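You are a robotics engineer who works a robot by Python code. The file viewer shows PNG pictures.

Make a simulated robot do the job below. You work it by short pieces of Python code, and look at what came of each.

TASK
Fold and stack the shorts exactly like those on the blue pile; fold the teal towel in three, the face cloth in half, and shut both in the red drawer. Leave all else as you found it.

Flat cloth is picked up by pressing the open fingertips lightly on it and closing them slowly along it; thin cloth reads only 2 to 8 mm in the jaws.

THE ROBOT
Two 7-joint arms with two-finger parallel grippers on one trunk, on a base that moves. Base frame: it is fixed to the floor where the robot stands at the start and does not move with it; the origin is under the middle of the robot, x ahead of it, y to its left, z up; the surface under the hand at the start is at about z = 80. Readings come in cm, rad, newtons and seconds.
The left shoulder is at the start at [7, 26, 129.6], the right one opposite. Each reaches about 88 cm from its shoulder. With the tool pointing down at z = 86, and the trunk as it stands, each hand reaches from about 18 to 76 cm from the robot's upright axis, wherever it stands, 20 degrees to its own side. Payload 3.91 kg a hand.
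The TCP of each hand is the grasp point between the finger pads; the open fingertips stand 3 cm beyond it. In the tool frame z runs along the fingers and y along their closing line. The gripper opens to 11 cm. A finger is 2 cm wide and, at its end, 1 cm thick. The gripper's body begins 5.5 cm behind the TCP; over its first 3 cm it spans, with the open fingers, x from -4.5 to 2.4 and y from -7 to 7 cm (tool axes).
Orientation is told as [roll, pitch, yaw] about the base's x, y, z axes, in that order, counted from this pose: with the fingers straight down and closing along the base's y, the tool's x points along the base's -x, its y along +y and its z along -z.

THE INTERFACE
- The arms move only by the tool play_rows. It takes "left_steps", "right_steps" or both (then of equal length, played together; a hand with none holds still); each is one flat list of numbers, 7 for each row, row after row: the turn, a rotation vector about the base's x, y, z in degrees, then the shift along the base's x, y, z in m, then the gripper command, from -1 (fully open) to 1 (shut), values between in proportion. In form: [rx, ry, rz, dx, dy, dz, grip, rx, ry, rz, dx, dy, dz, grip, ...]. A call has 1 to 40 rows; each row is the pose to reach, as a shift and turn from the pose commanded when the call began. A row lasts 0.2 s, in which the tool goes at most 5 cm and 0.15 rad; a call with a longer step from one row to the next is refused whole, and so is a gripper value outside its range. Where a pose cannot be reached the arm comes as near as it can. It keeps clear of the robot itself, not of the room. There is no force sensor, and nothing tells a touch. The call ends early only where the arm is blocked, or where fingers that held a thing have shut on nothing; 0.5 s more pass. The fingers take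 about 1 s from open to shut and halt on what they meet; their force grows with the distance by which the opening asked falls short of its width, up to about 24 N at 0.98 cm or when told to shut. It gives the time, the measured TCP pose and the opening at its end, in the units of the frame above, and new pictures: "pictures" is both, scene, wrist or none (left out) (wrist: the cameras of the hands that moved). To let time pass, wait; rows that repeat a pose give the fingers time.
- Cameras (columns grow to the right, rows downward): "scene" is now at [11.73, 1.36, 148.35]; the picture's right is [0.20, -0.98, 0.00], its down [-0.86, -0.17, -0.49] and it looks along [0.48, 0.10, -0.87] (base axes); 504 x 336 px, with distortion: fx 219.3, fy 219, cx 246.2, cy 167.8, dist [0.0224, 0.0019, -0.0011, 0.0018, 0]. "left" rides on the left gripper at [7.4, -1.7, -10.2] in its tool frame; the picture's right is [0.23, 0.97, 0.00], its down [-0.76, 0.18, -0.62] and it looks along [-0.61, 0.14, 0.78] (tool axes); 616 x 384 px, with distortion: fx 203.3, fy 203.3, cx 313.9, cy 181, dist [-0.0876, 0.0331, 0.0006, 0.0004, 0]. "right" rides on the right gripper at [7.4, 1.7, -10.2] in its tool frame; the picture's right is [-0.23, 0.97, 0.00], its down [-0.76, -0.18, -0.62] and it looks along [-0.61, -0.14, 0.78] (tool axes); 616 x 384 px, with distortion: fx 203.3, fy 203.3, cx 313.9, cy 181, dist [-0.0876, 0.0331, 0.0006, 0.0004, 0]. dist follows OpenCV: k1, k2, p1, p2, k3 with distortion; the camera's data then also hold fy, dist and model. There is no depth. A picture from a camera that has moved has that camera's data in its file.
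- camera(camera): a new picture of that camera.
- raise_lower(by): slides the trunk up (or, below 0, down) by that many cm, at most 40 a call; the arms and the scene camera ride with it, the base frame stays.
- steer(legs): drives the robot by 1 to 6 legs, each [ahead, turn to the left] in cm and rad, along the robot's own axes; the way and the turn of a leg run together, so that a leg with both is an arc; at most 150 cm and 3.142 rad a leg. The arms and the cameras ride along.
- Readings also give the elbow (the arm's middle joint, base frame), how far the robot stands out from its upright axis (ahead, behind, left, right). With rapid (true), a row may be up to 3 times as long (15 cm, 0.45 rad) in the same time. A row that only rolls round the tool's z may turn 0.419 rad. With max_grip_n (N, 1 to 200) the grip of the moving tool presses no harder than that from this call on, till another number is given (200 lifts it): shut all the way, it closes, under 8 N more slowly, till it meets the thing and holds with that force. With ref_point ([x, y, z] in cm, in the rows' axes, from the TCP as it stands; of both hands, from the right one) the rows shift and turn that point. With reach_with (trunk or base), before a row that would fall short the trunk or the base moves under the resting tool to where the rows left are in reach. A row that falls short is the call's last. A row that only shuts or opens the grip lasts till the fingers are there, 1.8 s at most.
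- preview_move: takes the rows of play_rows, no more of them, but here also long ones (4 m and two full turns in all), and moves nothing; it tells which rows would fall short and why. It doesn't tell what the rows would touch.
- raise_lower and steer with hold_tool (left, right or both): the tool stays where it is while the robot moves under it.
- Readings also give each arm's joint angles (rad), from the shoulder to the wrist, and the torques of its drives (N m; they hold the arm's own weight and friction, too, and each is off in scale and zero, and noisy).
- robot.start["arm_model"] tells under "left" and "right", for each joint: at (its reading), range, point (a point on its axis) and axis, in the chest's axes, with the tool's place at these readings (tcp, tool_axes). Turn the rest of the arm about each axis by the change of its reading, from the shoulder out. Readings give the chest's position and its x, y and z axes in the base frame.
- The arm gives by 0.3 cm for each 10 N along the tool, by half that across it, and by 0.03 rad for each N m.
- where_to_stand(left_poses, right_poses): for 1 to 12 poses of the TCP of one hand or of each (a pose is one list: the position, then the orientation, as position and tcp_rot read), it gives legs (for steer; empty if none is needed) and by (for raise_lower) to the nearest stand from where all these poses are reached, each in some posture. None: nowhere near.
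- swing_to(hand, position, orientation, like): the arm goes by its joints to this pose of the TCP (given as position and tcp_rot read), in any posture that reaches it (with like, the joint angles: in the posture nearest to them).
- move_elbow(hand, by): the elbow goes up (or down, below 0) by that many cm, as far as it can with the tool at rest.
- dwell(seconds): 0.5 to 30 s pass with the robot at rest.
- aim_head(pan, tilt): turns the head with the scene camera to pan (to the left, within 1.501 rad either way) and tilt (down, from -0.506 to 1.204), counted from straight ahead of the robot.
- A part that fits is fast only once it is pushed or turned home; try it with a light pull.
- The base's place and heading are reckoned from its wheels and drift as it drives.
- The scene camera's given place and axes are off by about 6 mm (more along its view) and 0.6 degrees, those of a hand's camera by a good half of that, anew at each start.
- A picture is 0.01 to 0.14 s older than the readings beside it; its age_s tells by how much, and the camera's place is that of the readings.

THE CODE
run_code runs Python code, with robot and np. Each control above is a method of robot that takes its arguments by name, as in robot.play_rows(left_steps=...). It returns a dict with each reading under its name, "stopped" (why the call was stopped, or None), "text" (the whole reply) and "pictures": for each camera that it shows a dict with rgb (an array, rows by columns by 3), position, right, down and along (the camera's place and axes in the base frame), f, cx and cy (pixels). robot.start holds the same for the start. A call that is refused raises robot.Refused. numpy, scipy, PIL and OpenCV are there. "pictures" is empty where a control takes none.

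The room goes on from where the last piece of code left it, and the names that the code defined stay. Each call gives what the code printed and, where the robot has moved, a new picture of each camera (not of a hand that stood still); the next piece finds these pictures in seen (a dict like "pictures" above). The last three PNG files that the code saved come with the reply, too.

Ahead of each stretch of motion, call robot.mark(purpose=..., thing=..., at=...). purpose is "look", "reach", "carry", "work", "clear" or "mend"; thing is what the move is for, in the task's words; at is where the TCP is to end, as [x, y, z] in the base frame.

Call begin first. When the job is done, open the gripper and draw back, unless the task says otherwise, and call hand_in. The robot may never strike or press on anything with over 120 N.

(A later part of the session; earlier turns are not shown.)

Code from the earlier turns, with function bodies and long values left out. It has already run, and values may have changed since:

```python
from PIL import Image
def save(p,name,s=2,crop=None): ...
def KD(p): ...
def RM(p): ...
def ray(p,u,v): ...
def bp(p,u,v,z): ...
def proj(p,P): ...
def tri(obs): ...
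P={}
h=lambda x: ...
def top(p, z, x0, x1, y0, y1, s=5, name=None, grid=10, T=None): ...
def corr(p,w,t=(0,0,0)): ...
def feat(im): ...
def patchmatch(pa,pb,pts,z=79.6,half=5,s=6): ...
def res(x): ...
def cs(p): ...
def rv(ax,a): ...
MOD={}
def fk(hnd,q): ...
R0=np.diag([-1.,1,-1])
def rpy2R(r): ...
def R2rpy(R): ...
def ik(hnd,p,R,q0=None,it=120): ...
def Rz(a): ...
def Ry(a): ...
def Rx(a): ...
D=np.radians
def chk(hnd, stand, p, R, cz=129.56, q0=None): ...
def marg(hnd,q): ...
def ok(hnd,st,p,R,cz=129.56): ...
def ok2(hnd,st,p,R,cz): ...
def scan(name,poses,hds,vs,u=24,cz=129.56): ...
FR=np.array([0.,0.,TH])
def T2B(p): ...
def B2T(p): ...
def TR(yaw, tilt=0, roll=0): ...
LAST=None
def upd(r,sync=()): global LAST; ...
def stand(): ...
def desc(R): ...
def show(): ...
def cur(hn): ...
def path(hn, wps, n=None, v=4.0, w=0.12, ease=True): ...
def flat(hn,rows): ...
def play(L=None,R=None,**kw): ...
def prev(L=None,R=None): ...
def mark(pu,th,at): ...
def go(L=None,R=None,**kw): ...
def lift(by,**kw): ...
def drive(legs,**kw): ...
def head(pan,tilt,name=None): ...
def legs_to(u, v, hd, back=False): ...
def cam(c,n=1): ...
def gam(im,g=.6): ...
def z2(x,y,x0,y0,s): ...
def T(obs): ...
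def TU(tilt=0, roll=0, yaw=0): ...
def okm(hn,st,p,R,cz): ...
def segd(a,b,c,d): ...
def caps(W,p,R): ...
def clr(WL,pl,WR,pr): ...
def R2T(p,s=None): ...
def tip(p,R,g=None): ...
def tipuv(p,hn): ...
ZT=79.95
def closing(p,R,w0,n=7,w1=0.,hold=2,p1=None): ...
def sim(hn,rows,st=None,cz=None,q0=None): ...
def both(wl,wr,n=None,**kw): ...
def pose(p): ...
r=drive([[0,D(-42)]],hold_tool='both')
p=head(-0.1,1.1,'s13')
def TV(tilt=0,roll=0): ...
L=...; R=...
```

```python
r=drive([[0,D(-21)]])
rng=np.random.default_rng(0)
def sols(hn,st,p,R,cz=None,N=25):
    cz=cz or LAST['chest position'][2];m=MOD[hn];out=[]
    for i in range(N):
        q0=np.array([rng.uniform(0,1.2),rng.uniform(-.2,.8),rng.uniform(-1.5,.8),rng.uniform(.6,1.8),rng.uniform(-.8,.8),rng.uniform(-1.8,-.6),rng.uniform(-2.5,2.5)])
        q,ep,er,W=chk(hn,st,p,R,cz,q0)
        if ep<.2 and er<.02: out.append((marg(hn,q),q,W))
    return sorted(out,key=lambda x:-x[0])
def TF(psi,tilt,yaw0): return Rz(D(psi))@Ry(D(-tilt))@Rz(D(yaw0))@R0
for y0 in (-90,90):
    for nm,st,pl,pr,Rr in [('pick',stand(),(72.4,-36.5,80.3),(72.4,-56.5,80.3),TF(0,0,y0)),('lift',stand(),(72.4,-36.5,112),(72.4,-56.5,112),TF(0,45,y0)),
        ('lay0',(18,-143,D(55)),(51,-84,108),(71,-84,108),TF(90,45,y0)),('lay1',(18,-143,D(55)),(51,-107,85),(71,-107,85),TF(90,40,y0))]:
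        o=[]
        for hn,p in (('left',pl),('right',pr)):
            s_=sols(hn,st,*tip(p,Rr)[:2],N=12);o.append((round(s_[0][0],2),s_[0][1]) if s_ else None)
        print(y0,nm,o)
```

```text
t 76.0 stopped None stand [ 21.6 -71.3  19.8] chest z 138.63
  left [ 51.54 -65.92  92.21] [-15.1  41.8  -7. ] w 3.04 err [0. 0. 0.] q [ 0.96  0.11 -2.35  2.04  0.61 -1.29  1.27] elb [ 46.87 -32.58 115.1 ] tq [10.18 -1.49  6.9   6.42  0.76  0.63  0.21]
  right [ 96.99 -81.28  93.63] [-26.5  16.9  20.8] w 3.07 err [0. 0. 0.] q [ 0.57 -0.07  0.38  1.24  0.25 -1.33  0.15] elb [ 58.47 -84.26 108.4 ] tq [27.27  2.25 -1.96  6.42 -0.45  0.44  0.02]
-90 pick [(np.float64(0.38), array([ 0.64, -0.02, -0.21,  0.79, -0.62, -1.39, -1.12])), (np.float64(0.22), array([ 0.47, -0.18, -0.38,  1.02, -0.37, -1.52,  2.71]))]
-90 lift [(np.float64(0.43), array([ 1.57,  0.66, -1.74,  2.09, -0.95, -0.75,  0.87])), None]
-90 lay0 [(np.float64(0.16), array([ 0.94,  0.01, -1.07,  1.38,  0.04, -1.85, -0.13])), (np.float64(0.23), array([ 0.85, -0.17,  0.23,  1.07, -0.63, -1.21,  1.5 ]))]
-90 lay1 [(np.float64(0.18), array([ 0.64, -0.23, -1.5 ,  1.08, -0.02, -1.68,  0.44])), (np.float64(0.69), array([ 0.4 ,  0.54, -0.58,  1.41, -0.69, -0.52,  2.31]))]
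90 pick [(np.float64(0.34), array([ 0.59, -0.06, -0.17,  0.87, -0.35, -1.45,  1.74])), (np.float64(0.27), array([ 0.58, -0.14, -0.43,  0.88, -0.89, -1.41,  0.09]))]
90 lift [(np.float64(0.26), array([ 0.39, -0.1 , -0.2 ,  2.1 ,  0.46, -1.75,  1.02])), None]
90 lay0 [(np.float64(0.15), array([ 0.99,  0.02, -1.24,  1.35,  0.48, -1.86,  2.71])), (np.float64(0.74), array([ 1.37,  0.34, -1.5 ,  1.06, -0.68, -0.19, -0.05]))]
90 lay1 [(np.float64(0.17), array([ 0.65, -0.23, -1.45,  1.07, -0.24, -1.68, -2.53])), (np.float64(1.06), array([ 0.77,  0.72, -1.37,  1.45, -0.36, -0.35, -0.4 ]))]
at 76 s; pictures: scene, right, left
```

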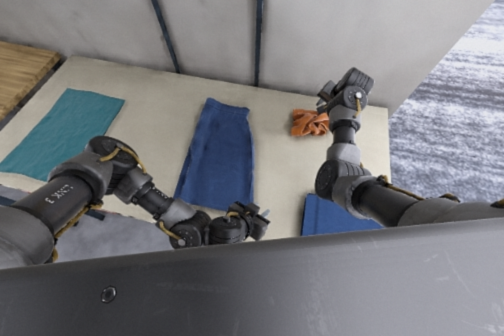

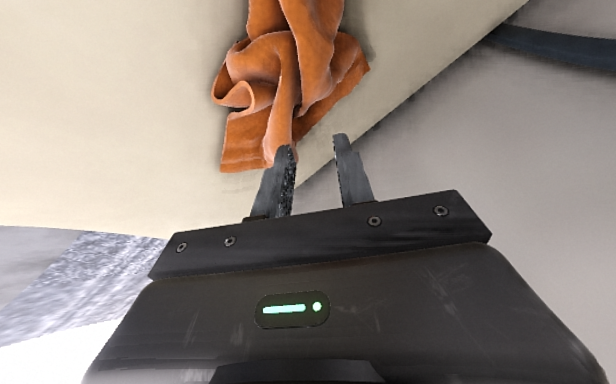

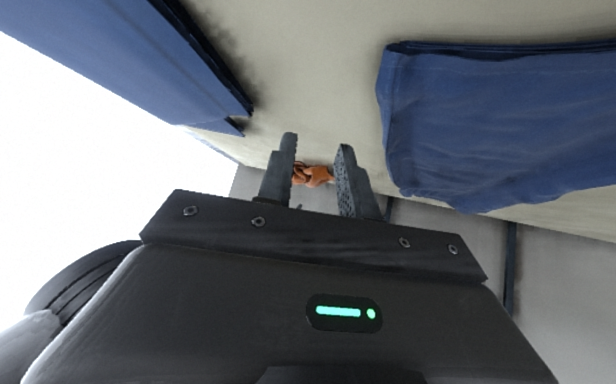

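```python
P['r14']=cam('right',2);P['l14']=cam('left',2);P['s14']=cam('scene',3)
def swing(hn,p,R,like=None):
    kw={} if like is None else dict(like=[float(x) for x in like])
    r=robot.swing_to(hand=hn,position=[float(x) for x in T2B(p)],orientation=[float(x) for x in R2rpy(Rz(FR[2])@R)],**kw);upd(r,sync=(hn,));show();return r
top(P['s14'],ZT+1,40,115,-115,-20,9,'a.png',T=T2B,grid=5)
RL=TF(0,0,-90);RR=TF(0,0,90)
q,ep,er,W=chk('left',stand(),(72.4,-36.5,94),RL,138.6,np.array([0.64,-0.02,-0.21,0.79,-0.62,-1.39,-1.12]));print(q,ep,er)
mark('reach','shorts',(72.4,-36.5,94))
swing('left',(72.4,-36.5,94),RL,q)
print(prev(R=path('right',[((80,-62,92),TR(50,10),6),((72.4,-56.5,89),RR,8)])))
```

```text
[ 0.62 -0.16  0.13  1.15 -0.86 -1.84 -1.09] 0.0 0.0
t 80.2 stopped None stand [ 21.6 -71.3  19.8] chest z 138.69
  left [ 72.42 -36.46  93.95] [-89.8   0.2  -0.1] w 3.04 err [0. 0. 0.] q [ 0.6  -0.16  0.12  1.17 -0.81 -1.84 -1.13] elb [ 43.89 -41.68 109.6 ] tq [16.15 -2.89 -0.18  8.04 -0.05  0.14  0.15]
  right [ 97.02 -81.34  93.59] [-26.5  16.9  20.8] w 3.07 err [ 0.03 -0.06 -0.04] q [ 0.57 -0.07  0.38  1.24  0.25 -1.33  0.15] elb [ 58.47 -84.26 108.5 ] tq [27.77  1.1  -1.83  6.39 -0.62  0.39 -0.01]
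right hand would fall short: row 18, 19, 20, 21 (row 18: the arm would meet the robot's body; short by 1.4 cm and 0.105 rad; another posture of the arm reaches the last pose; with reach_with the robot looks for a place from which the rows are in reach)
at 80 s; pictures: scene, left, a.png
```

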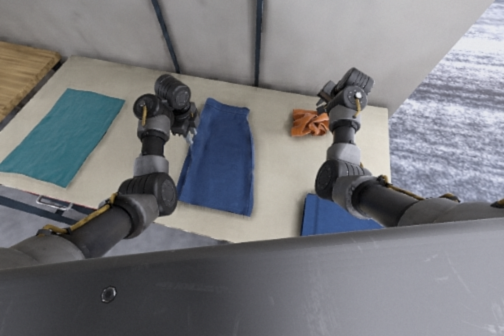

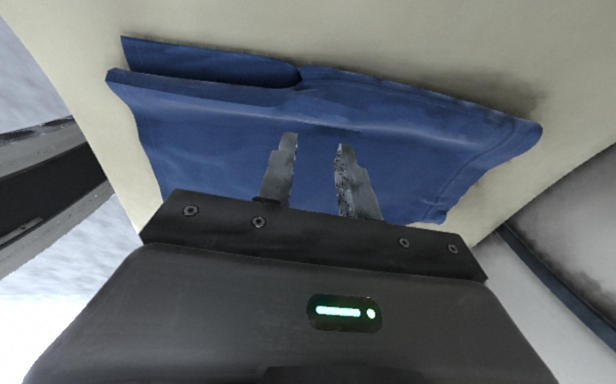

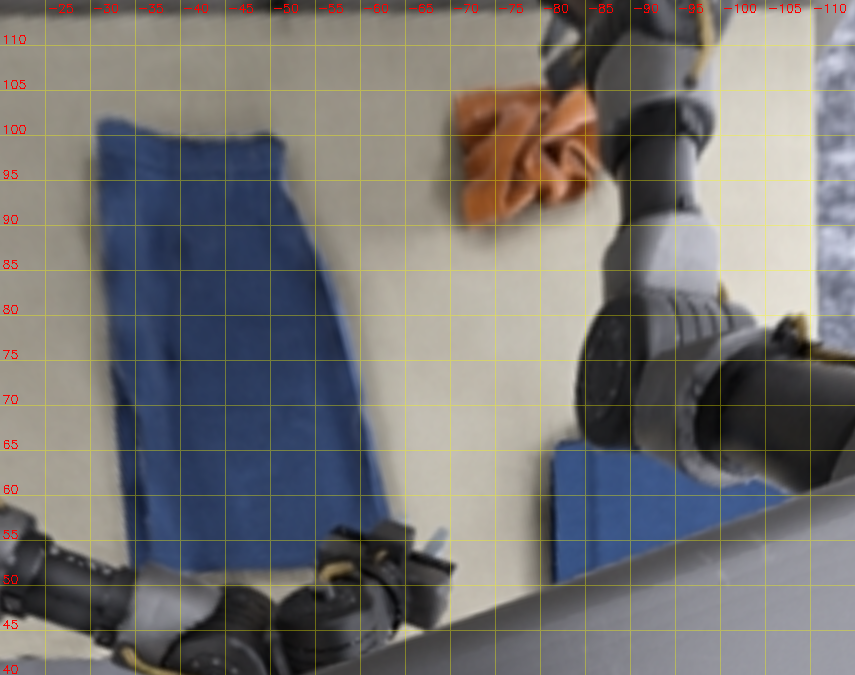

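```python
P['l15']=cam('left',2)
for tl in (0,10,20):
  for z in (86,):
    RR=TR(90,tl);RL=TR(-90,tl)
    L,R=both([tip((72.4,-36,z+1),RL,8)],[((82,-64,91),TR(45,10),6),tip((72.4,-56.5,z),RR,8)])
    print(tl,z,prev(L,R)[:300]);print(sim('left',L)[-1][:2],sim('right',R)[-1][:2])
top(P['l15'],ZT+.6,45,105,-68,-23,12,'a.png',T=T2B,grid=5)
```

```text
0 86 right hand would fall short: row 19, 20, 21 (row 19: the arm would meet the robot's body; short by 1.5 cm and 0.105 rad; another posture of the arm reaches the last pose; with reach_with the robot looks for a place from which the rows are in reach)
(array([ 0.61, -0.09,  0.  ,  1.03, -0.77, -1.67, -1.1 ]), np.float64(0.0)) (array([ 0.44, -0.22, -0.32,  1.23, -0.35, -1.72, -0.5 ]), np.float64(0.0))
10 86 every row is in reach
(array([ 0.64, -0.12,  0.24,  0.96, -0.8 , -1.69, -1.23]), np.float64(0.0)) (array([ 0.35, -0.25, -0.15,  1.34, -0.41, -1.64, -0.6 ]), np.float64(0.0))
20 86 every row is in reach
(array([ 0.69, -0.13,  0.45,  0.85, -0.8 , -1.7 , -1.35]), np.float64(0.0)) (array([ 0.29, -0.32,  0.07,  1.41, -0.49, -1.57, -0.73]), np.float64(0.0))
at 80 s; pictures: scene, a.png
```

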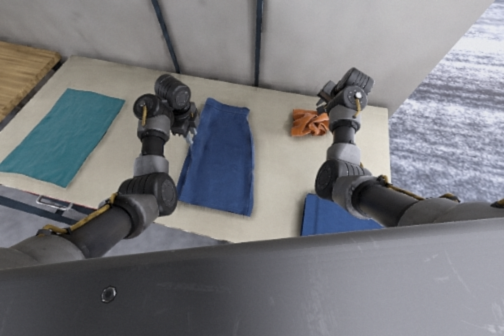

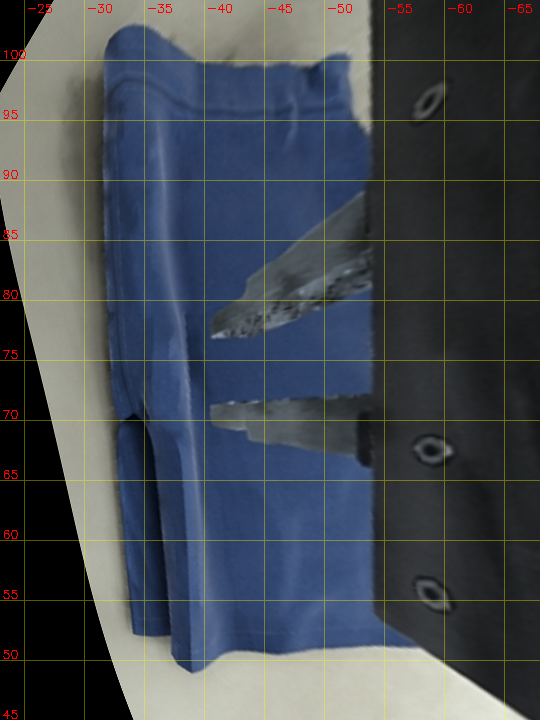

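```python
RR=TR(90,11);RL=TR(-90,11)
L,R=both([tip((72.4,-36,87),RL,8)],[((82,-64,91),TR(45,10),6),tip((72.4,-56.3,86),RR,8)])
mark('reach','shorts',(72.4,-56.5,84))
r=go(L,R)
if r:
    P['l16']=cam('left',2);P['r16']=cam('right',2)
    a=top(P['l16'],ZT+.6,45,105,-68,-23,12,T=T2B,grid=5);b=top(P['r16'],ZT+.8,45,105,-68,-23,12,T=T2B,grid=5);Image.fromarray(gam(np.hstack([a,b]),.7)).save('b.png')
```

```text
t 86.1 stopped None stand [ 21.6 -71.3  19.8] chest z 138.6
  left [ 72.35 -35.42  89.94] [-90.2  10.7   0.4] w 8.01 err [-0.05  0.01 -0.  ] q [ 0.63 -0.13  0.27  0.98 -0.81 -1.7  -1.24] elb [ 44.18 -40.   110.  ] tq [15.9  -1.02 -0.34  8.37 -0.28  0.31  0.18]
  right [ 72.4  -56.89  88.94] [90.  10.9 -0.3] w 7.88 err [-0.   -0.02 -0.  ] q [ 0.48 -0.21 -0.05  1.16 -1.29 -1.56  0.2 ] elb [ 53.32 -79.22 107.2 ] tq [23.48 -6.28 -0.56  5.59  0.17  0.22 -0.02]
at 86 s; pictures: scene, right, left, b.png
```

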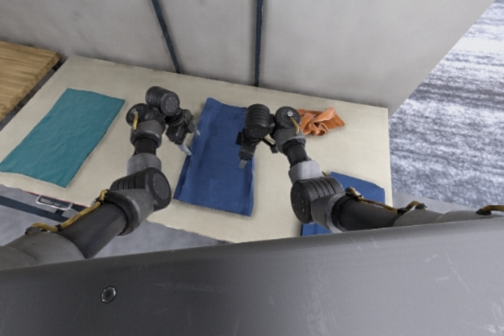

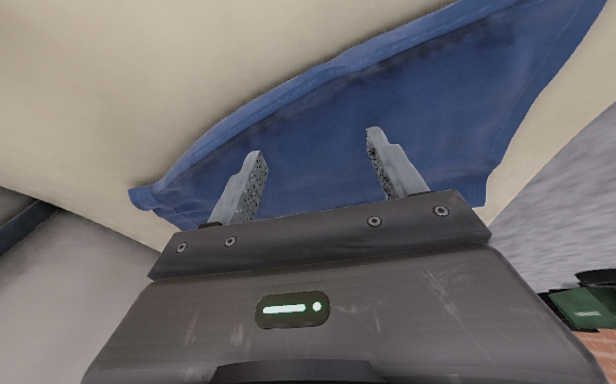

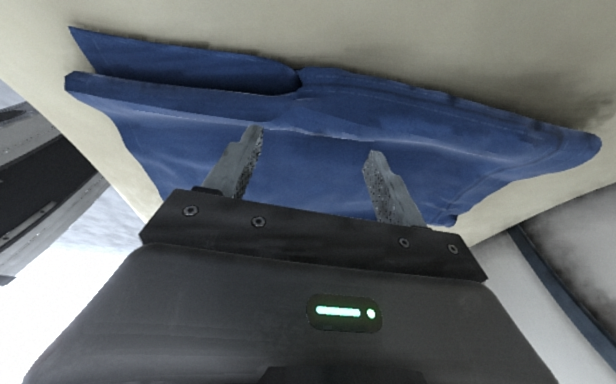

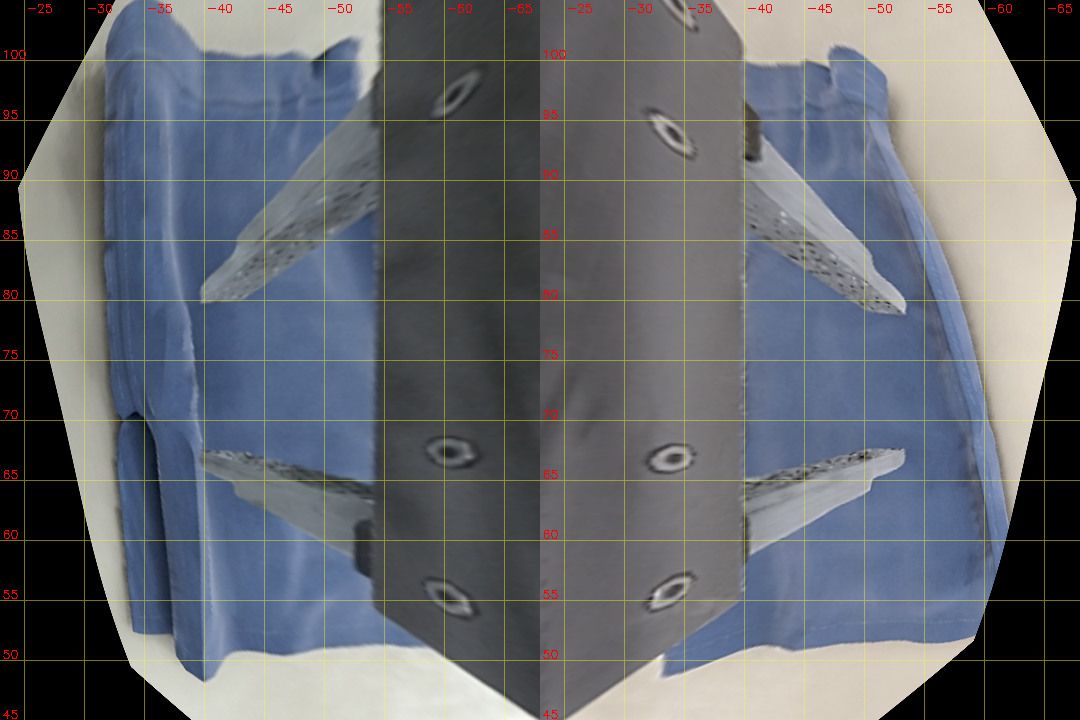

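```python
L,R=both([tip((72.4,-36.6,83),RL,8),tip((72.4,-36.6,80.3),RL,8)],[tip((72.4,-55.2,83),RR,8),tip((72.4,-55.2,80.3),RR,8)],v=1.6)
r=go(L,R)
```

```text
t 87.7 stopped None stand [ 21.6 -71.3  19.8] chest z 138.63
  left [ 72.35 -36.    83.62] [-90.2  10.6   0.4] w 7.96 err [-0.05  0.03  0.38] q [ 0.65 -0.05  0.05  0.72 -0.67 -1.4  -1.28] elb [ 44.15 -37.38 110.5 ] tq [13.36 -0.24  0.68  5.38 -0.17  0.47  0.14]
  right [ 72.4  -55.89  83.48] [89.9 10.9 -0.3] w 7.88 err [ 0.   -0.12  0.24] q [ 0.52 -0.09 -0.39  1.   -0.95 -1.26  0.11] elb [ 55.72 -82.01 107.4 ] tq [20.81 -4.67  0.44  4.02 -0.18  0.17 -0.08]
at 88 s; pictures: scene, right, left
```

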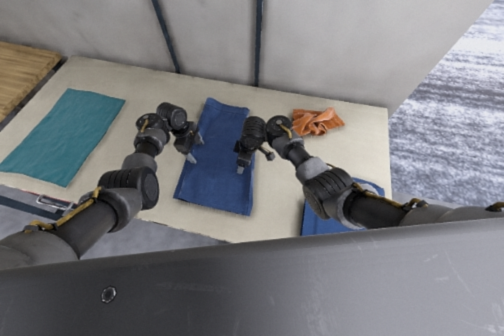

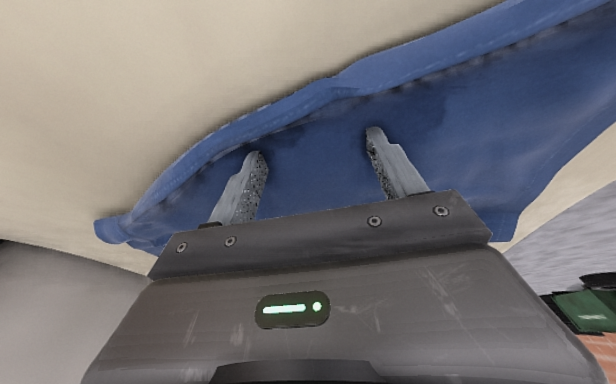

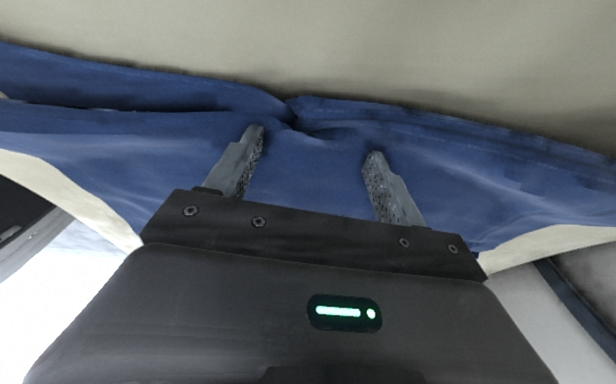

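```python
L=closing((72.4,-36.6,80.25),RL,8,n=10,hold=2,p1=(72.4,-36.6,80.15));R=closing((72.4,-55.2,80.2),RR,8,n=10,hold=2,p1=(72.4,-55.2,80.1))
mark('work','shorts',(72.4,-56,83))
r=go(L,R)
```

```text
t 92.5 stopped None stand [ 21.6 -71.3  19.8] chest z 138.6
  left [ 72.45 -36.03  83.59] [-89.9  10.8   0.6] w 1.17 err [ 0.05 -0.    0.5 ] q [ 0.66 -0.05  0.06  0.72 -0.67 -1.4  -1.28] elb [ 44.15 -37.38 110.5 ] tq [11.53  0.7   0.87  4.9  -0.18  0.05  0.14]
  right [ 72.41 -55.77  83.45] [90.  11.1 -0.3] w 1.09 err [ 0.01 -0.    0.41] q [ 0.52 -0.09 -0.39  1.   -0.94 -1.25  0.1 ] elb [ 55.69 -81.91 107.4 ] tq [19.6  -3.31  0.66  3.53 -0.01 -0.53 -0.02]
at 93 s; pictures: scene, right, left
```

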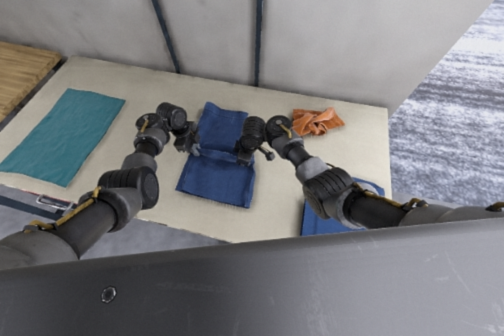

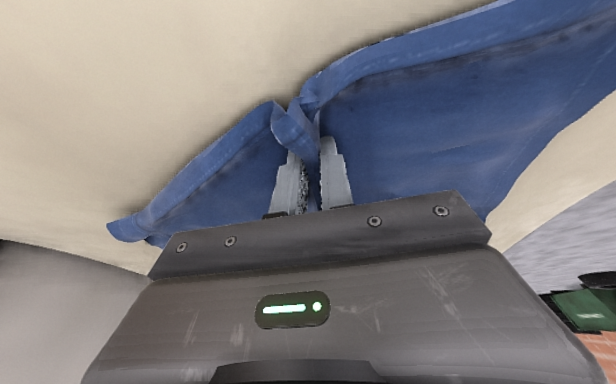

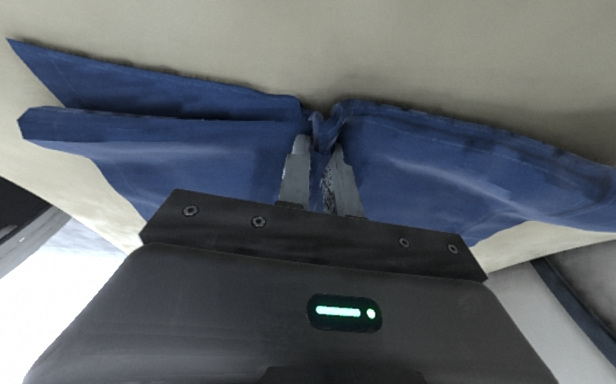

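```python
def HR(psi,tilt,R): return Rz(D(psi))@Ry(D(-tilt))@R
L,R=both([tip((72.4,-36.5,84),RL,0),tip((72.6,-36.5,93),HR(0,14,RL),0)],[tip((72.4,-55.3,84),RR,0),tip((72.6,-55.6,93),HR(0,14,RR),0)],v=2.2)
mark('carry','shorts',(72.4,-56,110))
r=go(L,R)
```

```text
t 97.6 stopped None stand [ 21.6 -71.3  19.8] chest z 138.61
  left [ 71.86 -36.03  95.9 ] [-92.9  10.5  14.5] w 1.12 err [-0.03 -0.1   0.04] q [ 0.45 -0.22  0.1   1.49  0.15 -1.77 -2.11] elb [ 39.97 -45.41 106.6 ] tq [14.73 -0.78 -0.46  9.32 -0.37  0.62  0.09]
  right [ 71.97 -56.14  95.91] [ 92.8  10.8 -14.3] w 0.99 err [0.08 0.03 0.05] q [ 1.26  0.15 -1.72  1.55 -1.18 -0.56  1.64] elb [ 72.13 -83.51 126.8 ] tq [30.44 -0.33  5.32  1.25 -0.44 -0.42 -0.02]
at 98 s; pictures: scene, right, left
```

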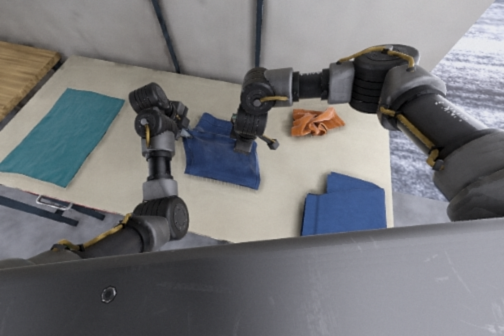

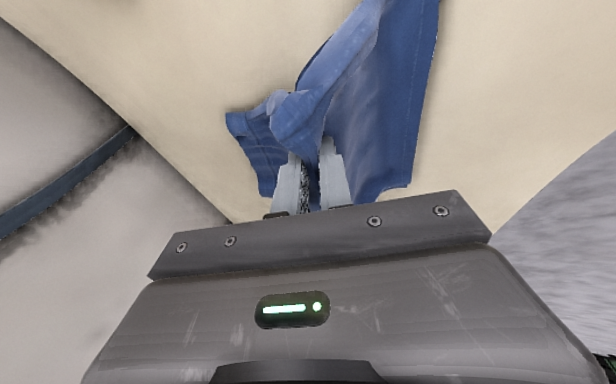

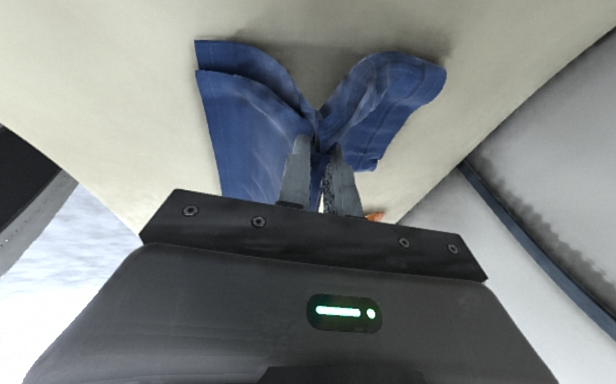

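```python
print('leg foot',B2T(bp(P['r4'],303,120,0)),B2T(bp(P['r4'],311,120,0)))
def pair(c,psi,tilt,sep=19.2,g=0):
    c=np.array(c,float);d=Rz(D(psi))@[0,sep/2,0]
    return tip(c+d,HR(psi,tilt,RL),g),tip(c-d,HR(psi,tilt,RR),g)
for end in [((78,-47,110),20,40),((80,-48,110),25,35),((76,-45,110),20,45)]:
    w=[pair((73.5,-46,103),4,25),pair(*end)]
    L,R=both([x[0] for x in w],[x[1] for x in w],v=2.5);print(end,prev(L,R)[:300])
```

```text
leg foot [  44.5  -107.69    0.  ] [  48.32 -105.76    0.  ]
((78, -47, 110), 20, 40) every row is in reach
((80, -48, 110), 25, 35) every row is in reach
((76, -45, 110), 20, 45) every row is in reach
at 98 s; pictures: scene
```

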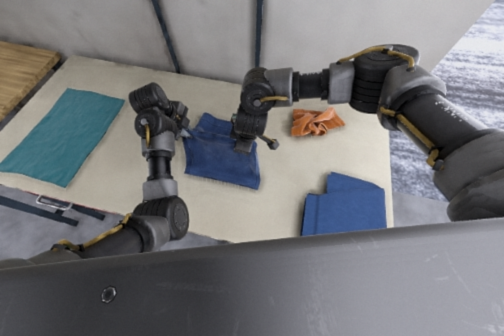

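```python
w=[pair((73.5,-46,103),4,22),pair((80,-48,110.5),28,32)]
L,R=both([x[0] for x in w],[x[1] for x in w],v=2.5)
r=go(L,R)
```

```text
t 100.9 stopped None stand [ 21.6 -71.3  19.8] chest z 138.61
  left [ 73.84 -39.86 113.03] [-68.2   9.   32.4] w 1.12 err [-0.01 -0.11  0.03] q [ 0.54 -0.04 -0.39  1.92  0.21 -1.86 -1.28] elb [ 40.92 -39.4  107.6 ] tq [13.86 -0.94  3.91  7.54  0.    0.85  0.08]
  right [ 83.42 -57.76 112.97] [124.    9.4 -32.5] w 0.91 err [ 0.03 -0.04 -0.03] q [ 1.64  0.38 -1.8   1.71 -0.94 -0.38  1.05] elb [ 75.29 -91.73 140.6 ] tq [32.6   2.54  6.5  -0.99  0.29 -1.09 -0.08]
at 101 s; pictures: scene, right, left
```

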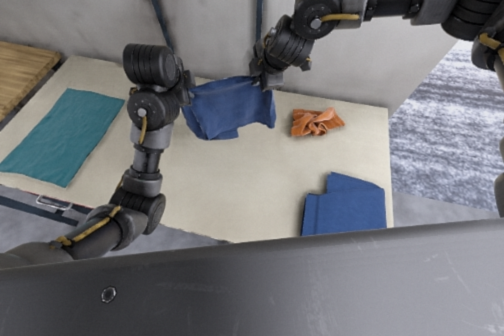

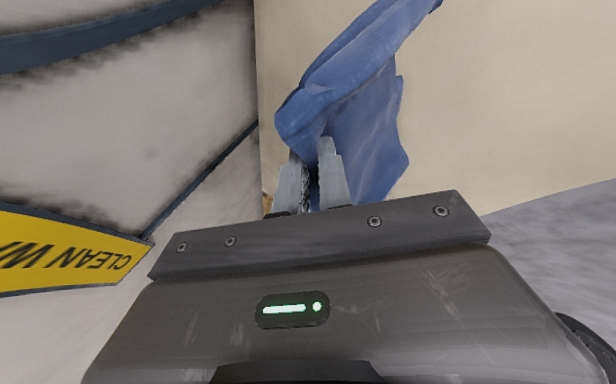

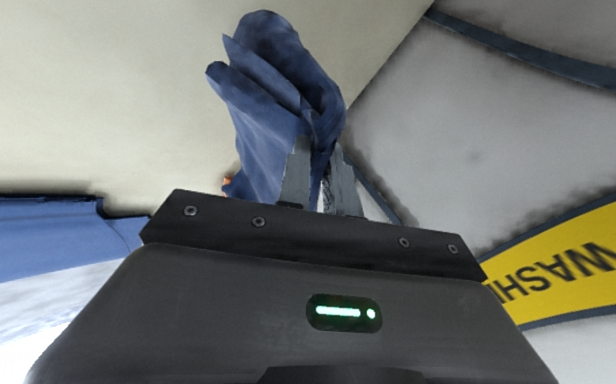

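```python
P['s17']=cam('scene',3);P['r17']=cam('right',2)
top(P['s17'],82.4,40,115,-120,-70,10,'b.png',T=T2B,grid=5)
mark('carry','shorts',(61,-85,112))
r=drive([[0,D(38)],[-76,D(52)],[0,D(-57)]])
print(r['text'][-200:])
p=head(-0.1,1.05,'s18');save(p,'a.png',2)
```

```text
t 112.6 stopped None stand [  14.2 -143.2   55.2] chest z 138.62
  left [ 38.58 -87.71 112.89] [-32.7   9.2  32.8] w 1.04 err [0. 0. 0.] q [ 0.53 -0.03 -0.39  1.92  0.21 -1.85 -1.27] elb [  11.21 -106.29  107.5 ] tq [14.42 -0.44  3.37  7.26 -0.12  0.79  0.12]
  right [ 56.75 -96.81 112.92] [159.1   9.4 -32.5] w 0.73 err [0. 0. 0.] q [ 1.64  0.38 -1.8   1.7  -0.95 -0.38  1.04] elb [  69.54 -129.26  140.5 ] tq [33.84  1.33  6.58 -1.19  0.38 -0.92  0.  ]
 28.0, 32.0, 44.0]
chest position: [-31.62, -140.52, 138.62]
chest axes: [[0.8014, 0.5981, -0.0005], [-0.5981, 0.8014, 0.0005], [0.0007, -0.0001, 1.0]]
head pan, tilt: [-0.099, 1.098]
cut short: leg 2
at 115 s; pictures: scene, right, left, b.png, a.png
```

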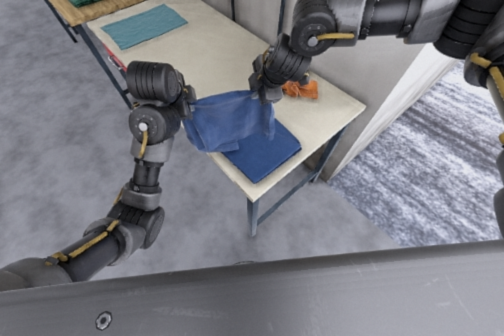

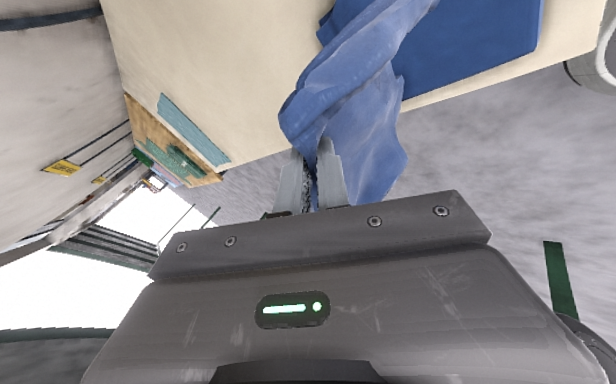

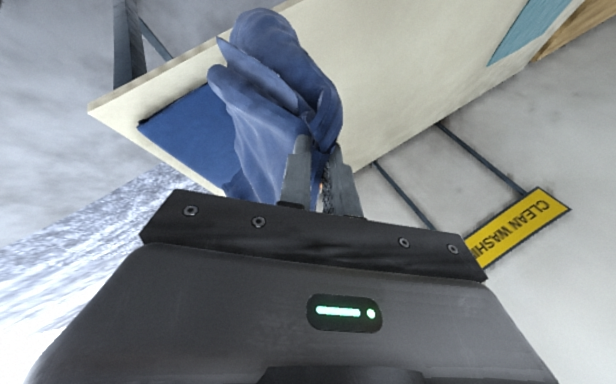

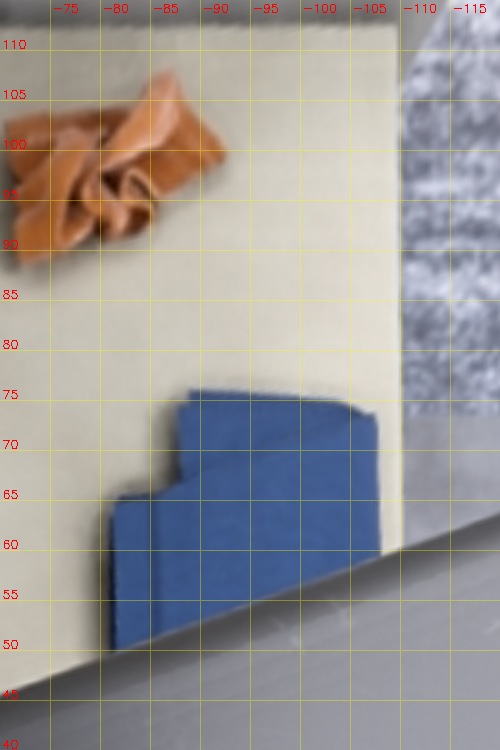

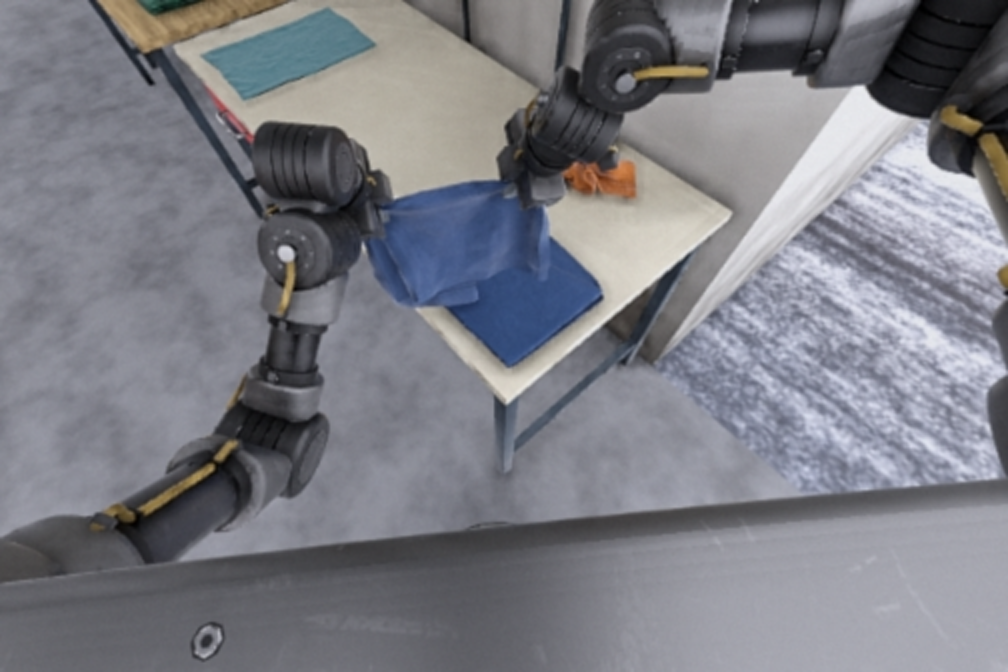

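```python
P['s18']=cam('scene',4);P['l18']=cam('left',2);P['r18']=cam('right',2)
a=[top(P[k],82.5,35,85,-120,-75,10,T=T2B,grid=5) for k in ('s18','l18','r18')];Image.fromarray(gam(np.hstack(a),.7)).save('a.png')
save(gam(np.hstack([P['l18']['rgb'][:230,190:400],P['r18']['rgb'][:230,250:460]]),.7),'b.png',3.3)
top(P['s18'],80,30,125,-125,55,6,'c.png',T=T2B,grid=10)
```

```text
at 115 s; pictures: a.png, b.png, c.png
```

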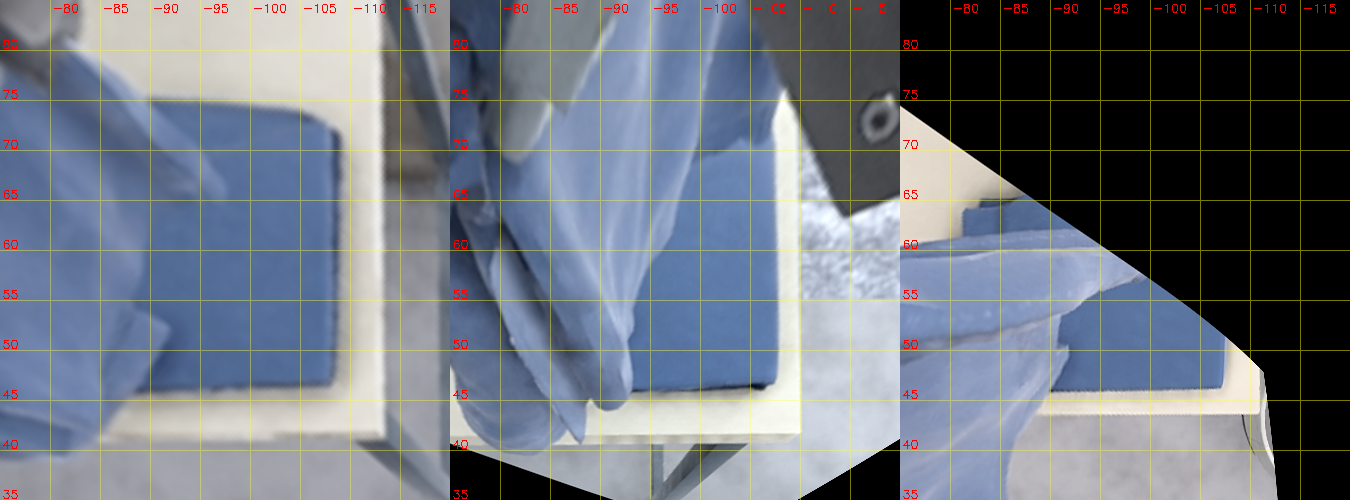

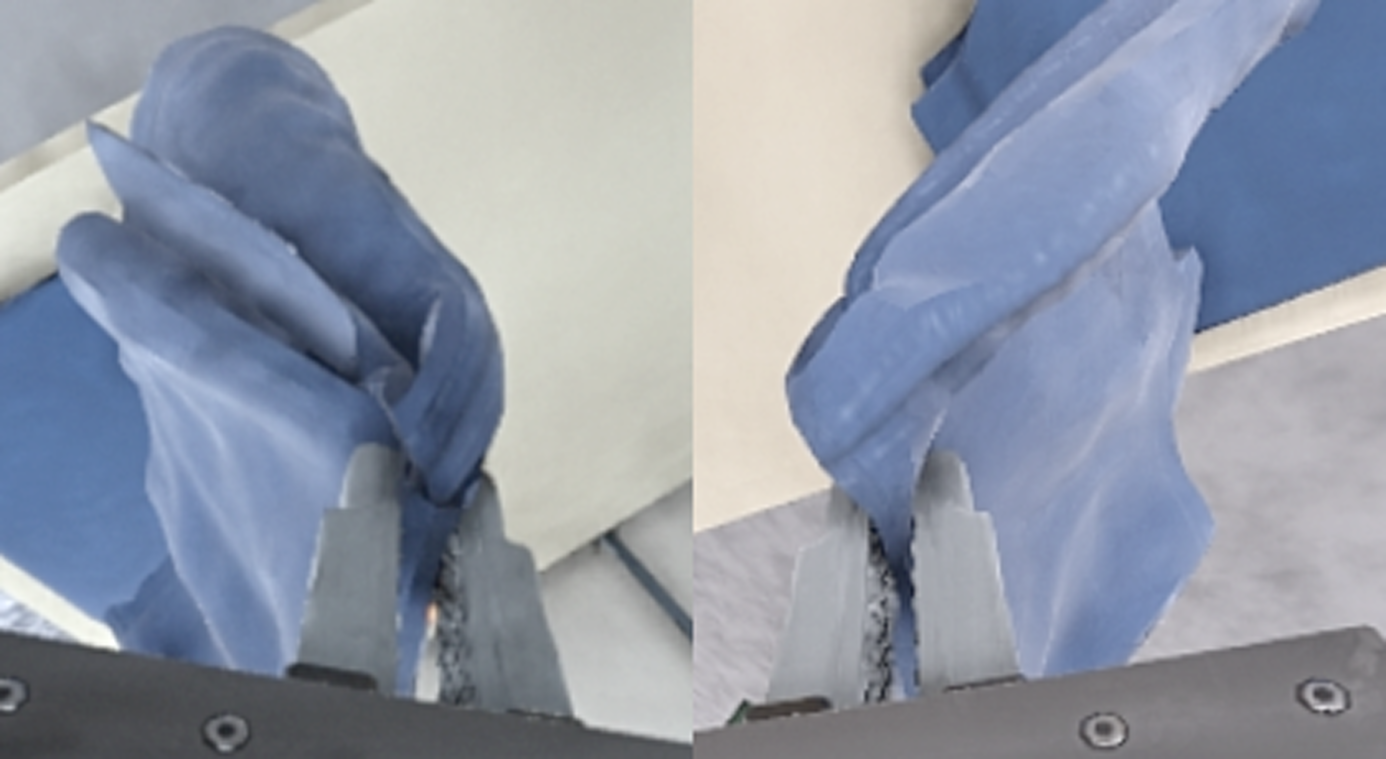

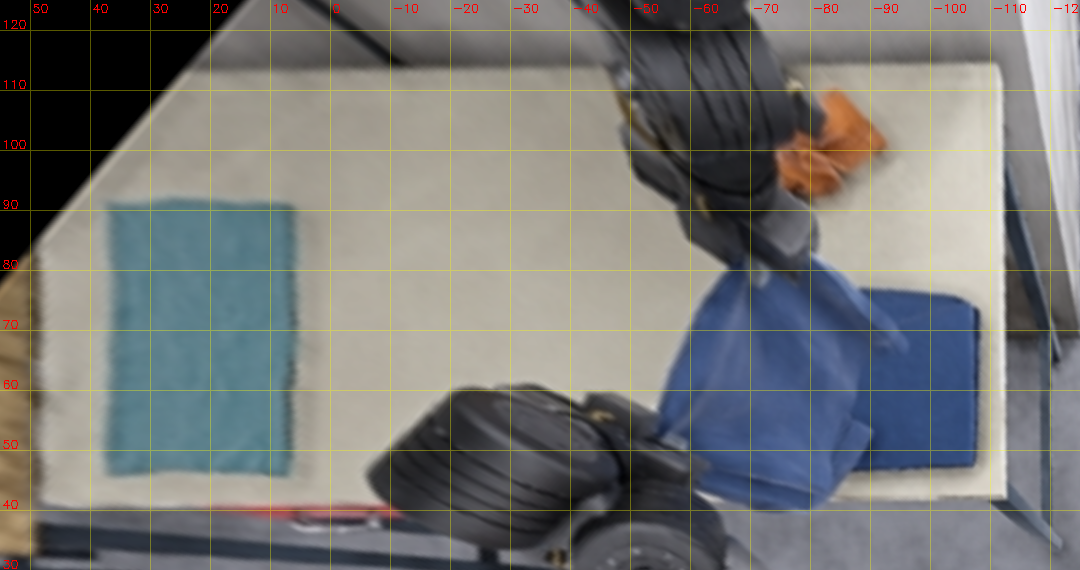

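```python
T([(P['s18'],h(545),h(277)),(P['l18'],221,191)])
T([(P['s18'],h(478),h(298)),(P['l18'],*z2(62,250,190,0,3.3)),(P['r18'],*z2(1213-693,525,250,0,3.3))])
for v0 in (-76,-79,-82):
  for tl in (40,50):
    w=[pair((60.4,v0,108),88,tl,19.6),pair((60.4,v0-5,100),90,tl,19.6),pair((60.4,-94,90),90,45,19.6),pair((60.4,-104.5,85),90,45,19.6)]
    L,R=both([x[0] for x in w],[x[1] for x in w],v=2.5);print(v0,tl,len(L),prev(L,R)[:300])
```

```text
[  60.1  -102.51   92.96] [array([-0. ,  0.2]), array([0.3, 0.2])]
[ 43.63 -94.09  93.25] [array([-16.6,  -0.7]), array([-1.4, 34.1]), array([  8. , -17.2])]
-76 40 30 right hand would fall short: row 9, 10, 11, 12, 13, 14, 15, 16, 17 (row 9: joint 3 at its end (1 is at the shoulder); short by 1.1 cm and 0.035 rad; another posture of the arm reaches the last pose; with reach_with the robot looks for a place from which the rows are in reach)
-76 50 29 right hand would fall short: row 10, 11, 12, 13, 14, 15 (row 10: the arm is stretched; short by 0.8 cm and 0.035 rad; another posture of the arm reaches the last pose; with reach_with the robot looks for a place from which the rows are in reach)
-79 40 27 right hand would fall short: row 10, 11, 12 (row 10: joint 3 at its end (1 is at the shoulder); short by 0.5 cm and 0.035 rad; another posture of the arm reaches the last pose; with reach_with the robot looks for a place from which the rows are in reach)
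-79 50 27 every row is in reach
-82 40 26 every row is in reach
-82 50 25 every row is in reach
at 115 s; pictures: scene
```

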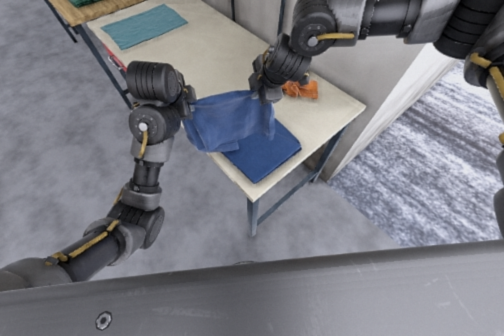

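```python
w=[pair((59.5,-79,108.5),86,49,19.6),pair((60.4,-79.3,104),90,50,19.8),pair((60.4,-81.5,99.8),90,50,19.8),pair((60.4,-89,95),90,48,19.8),pair((60.4,-97,90),90,45,19.8)]
L,R=both([x[0] for x in w],[x[1] for x in w],v=2.0)
mark('carry','shorts',(70,-106,87))
r=go(L,R)
if r:
    P['s19']=cam('scene',3);save(gam(P['s19']['rgb'],.7),'a.png',6,(180,80,340,200))
```

```text
NOT PLAYED: right hand would fall short: row 15, 16, 17 (row 15: the arm is stretched; short by 0.9 cm and 0.017 rad; another posture of the arm reaches the last pose; with reach_with the robot looks for a place from which the rows are in reach)
at 115 s; pictures: scene
```

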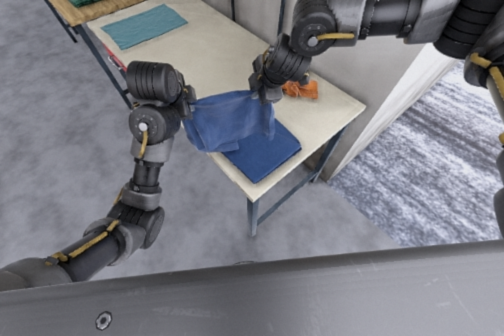

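```python
w=[pair((59.5,-79,108.5),86,52,19.6),pair((60.4,-79.6,104),90,56,19.8),pair((60.4,-82,99.8),90,57,19.8),pair((60.4,-89,95),90,50,19.8),pair((60.4,-97,90),90,45,19.8)]
L,R=both([x[0] for x in w],[x[1] for x in w],v=2.0)
r=go(L,R)
if r:
    P['s19']=cam('scene',3);save(gam(P['s19']['rgb'],.7),'a.png',6,(180,80,340,200))
```

```text
t 120.8 stopped None stand [  14.2 -143.2   55.2] chest z 138.69
  left [ 50.08 -99.01  92.15] [-7.8  7.9 45.6] w 0.96 err [0.15 0.07 0.07] q [ 0.72 -0.13 -1.54  1.12  0.66 -1.47 -0.24] elb [  17.47 -107.06  110.9 ] tq [11.56 -5.03  6.08  5.11  0.79 -0.48  0.09]
  right [ 70.66 -99.01  92.05] [-172.     7.9  -46.1] w 0.7 err [-0.21  0.07 -0.03] q [ 1.13  0.54 -1.78  1.03 -0.24  0.19 -0.15] elb [  70.73 -136.98  123.5 ] tq [33.39  5.88  5.52 -1.75  2.39 -0.83 -0.07]
at 122 s; pictures: scene, right, left, a.png
```

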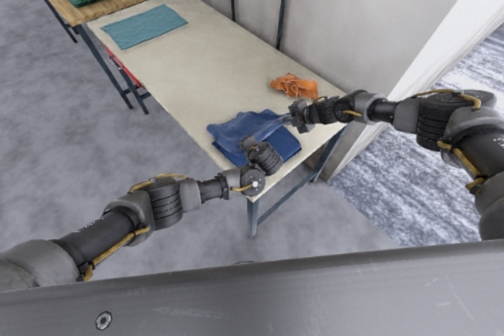

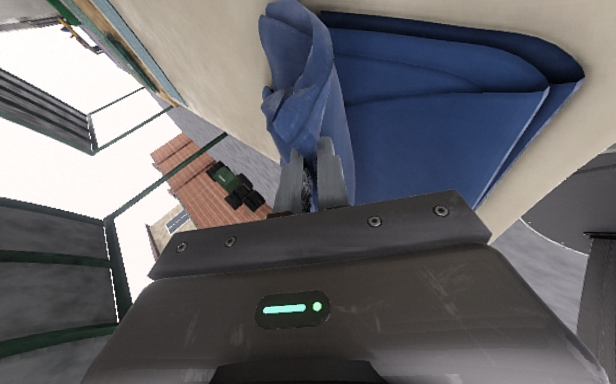

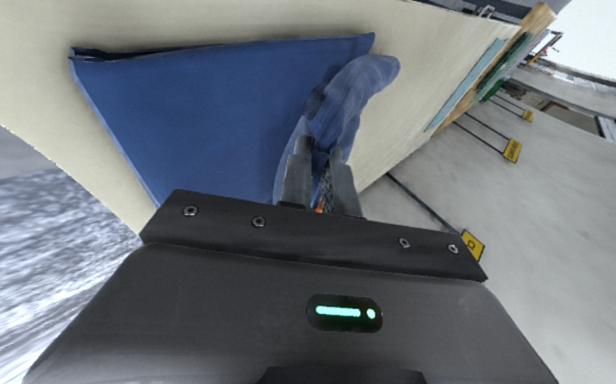

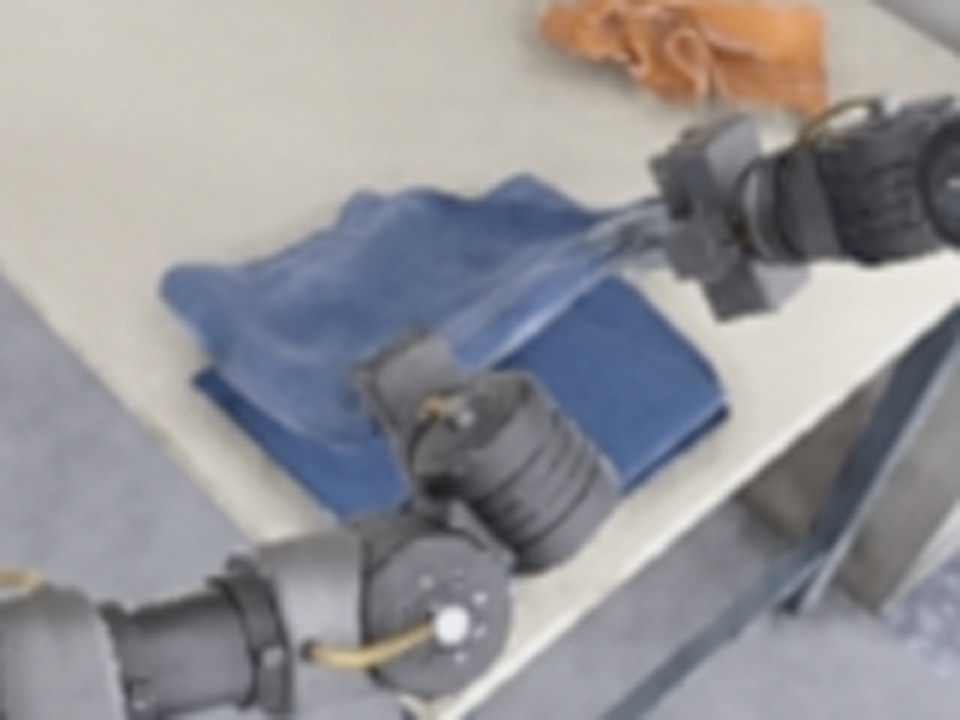

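```python
P['l19']=cam('left',2);P['r19']=cam('right',2)
a=[top(P[k],83,38,85,-115,-68,10,T=T2B,grid=5) for k in ('s19','l19','r19')];Image.fromarray(gam(np.hstack(a),.7)).save('a.png')
save(gam(np.hstack([P['l19']['rgb'][:230,230:440],P['r19']['rgb'][:230,220:430]]),.7),'b.png',3.3)
```

```text
at 122 s; pictures: a.png, b.png
```

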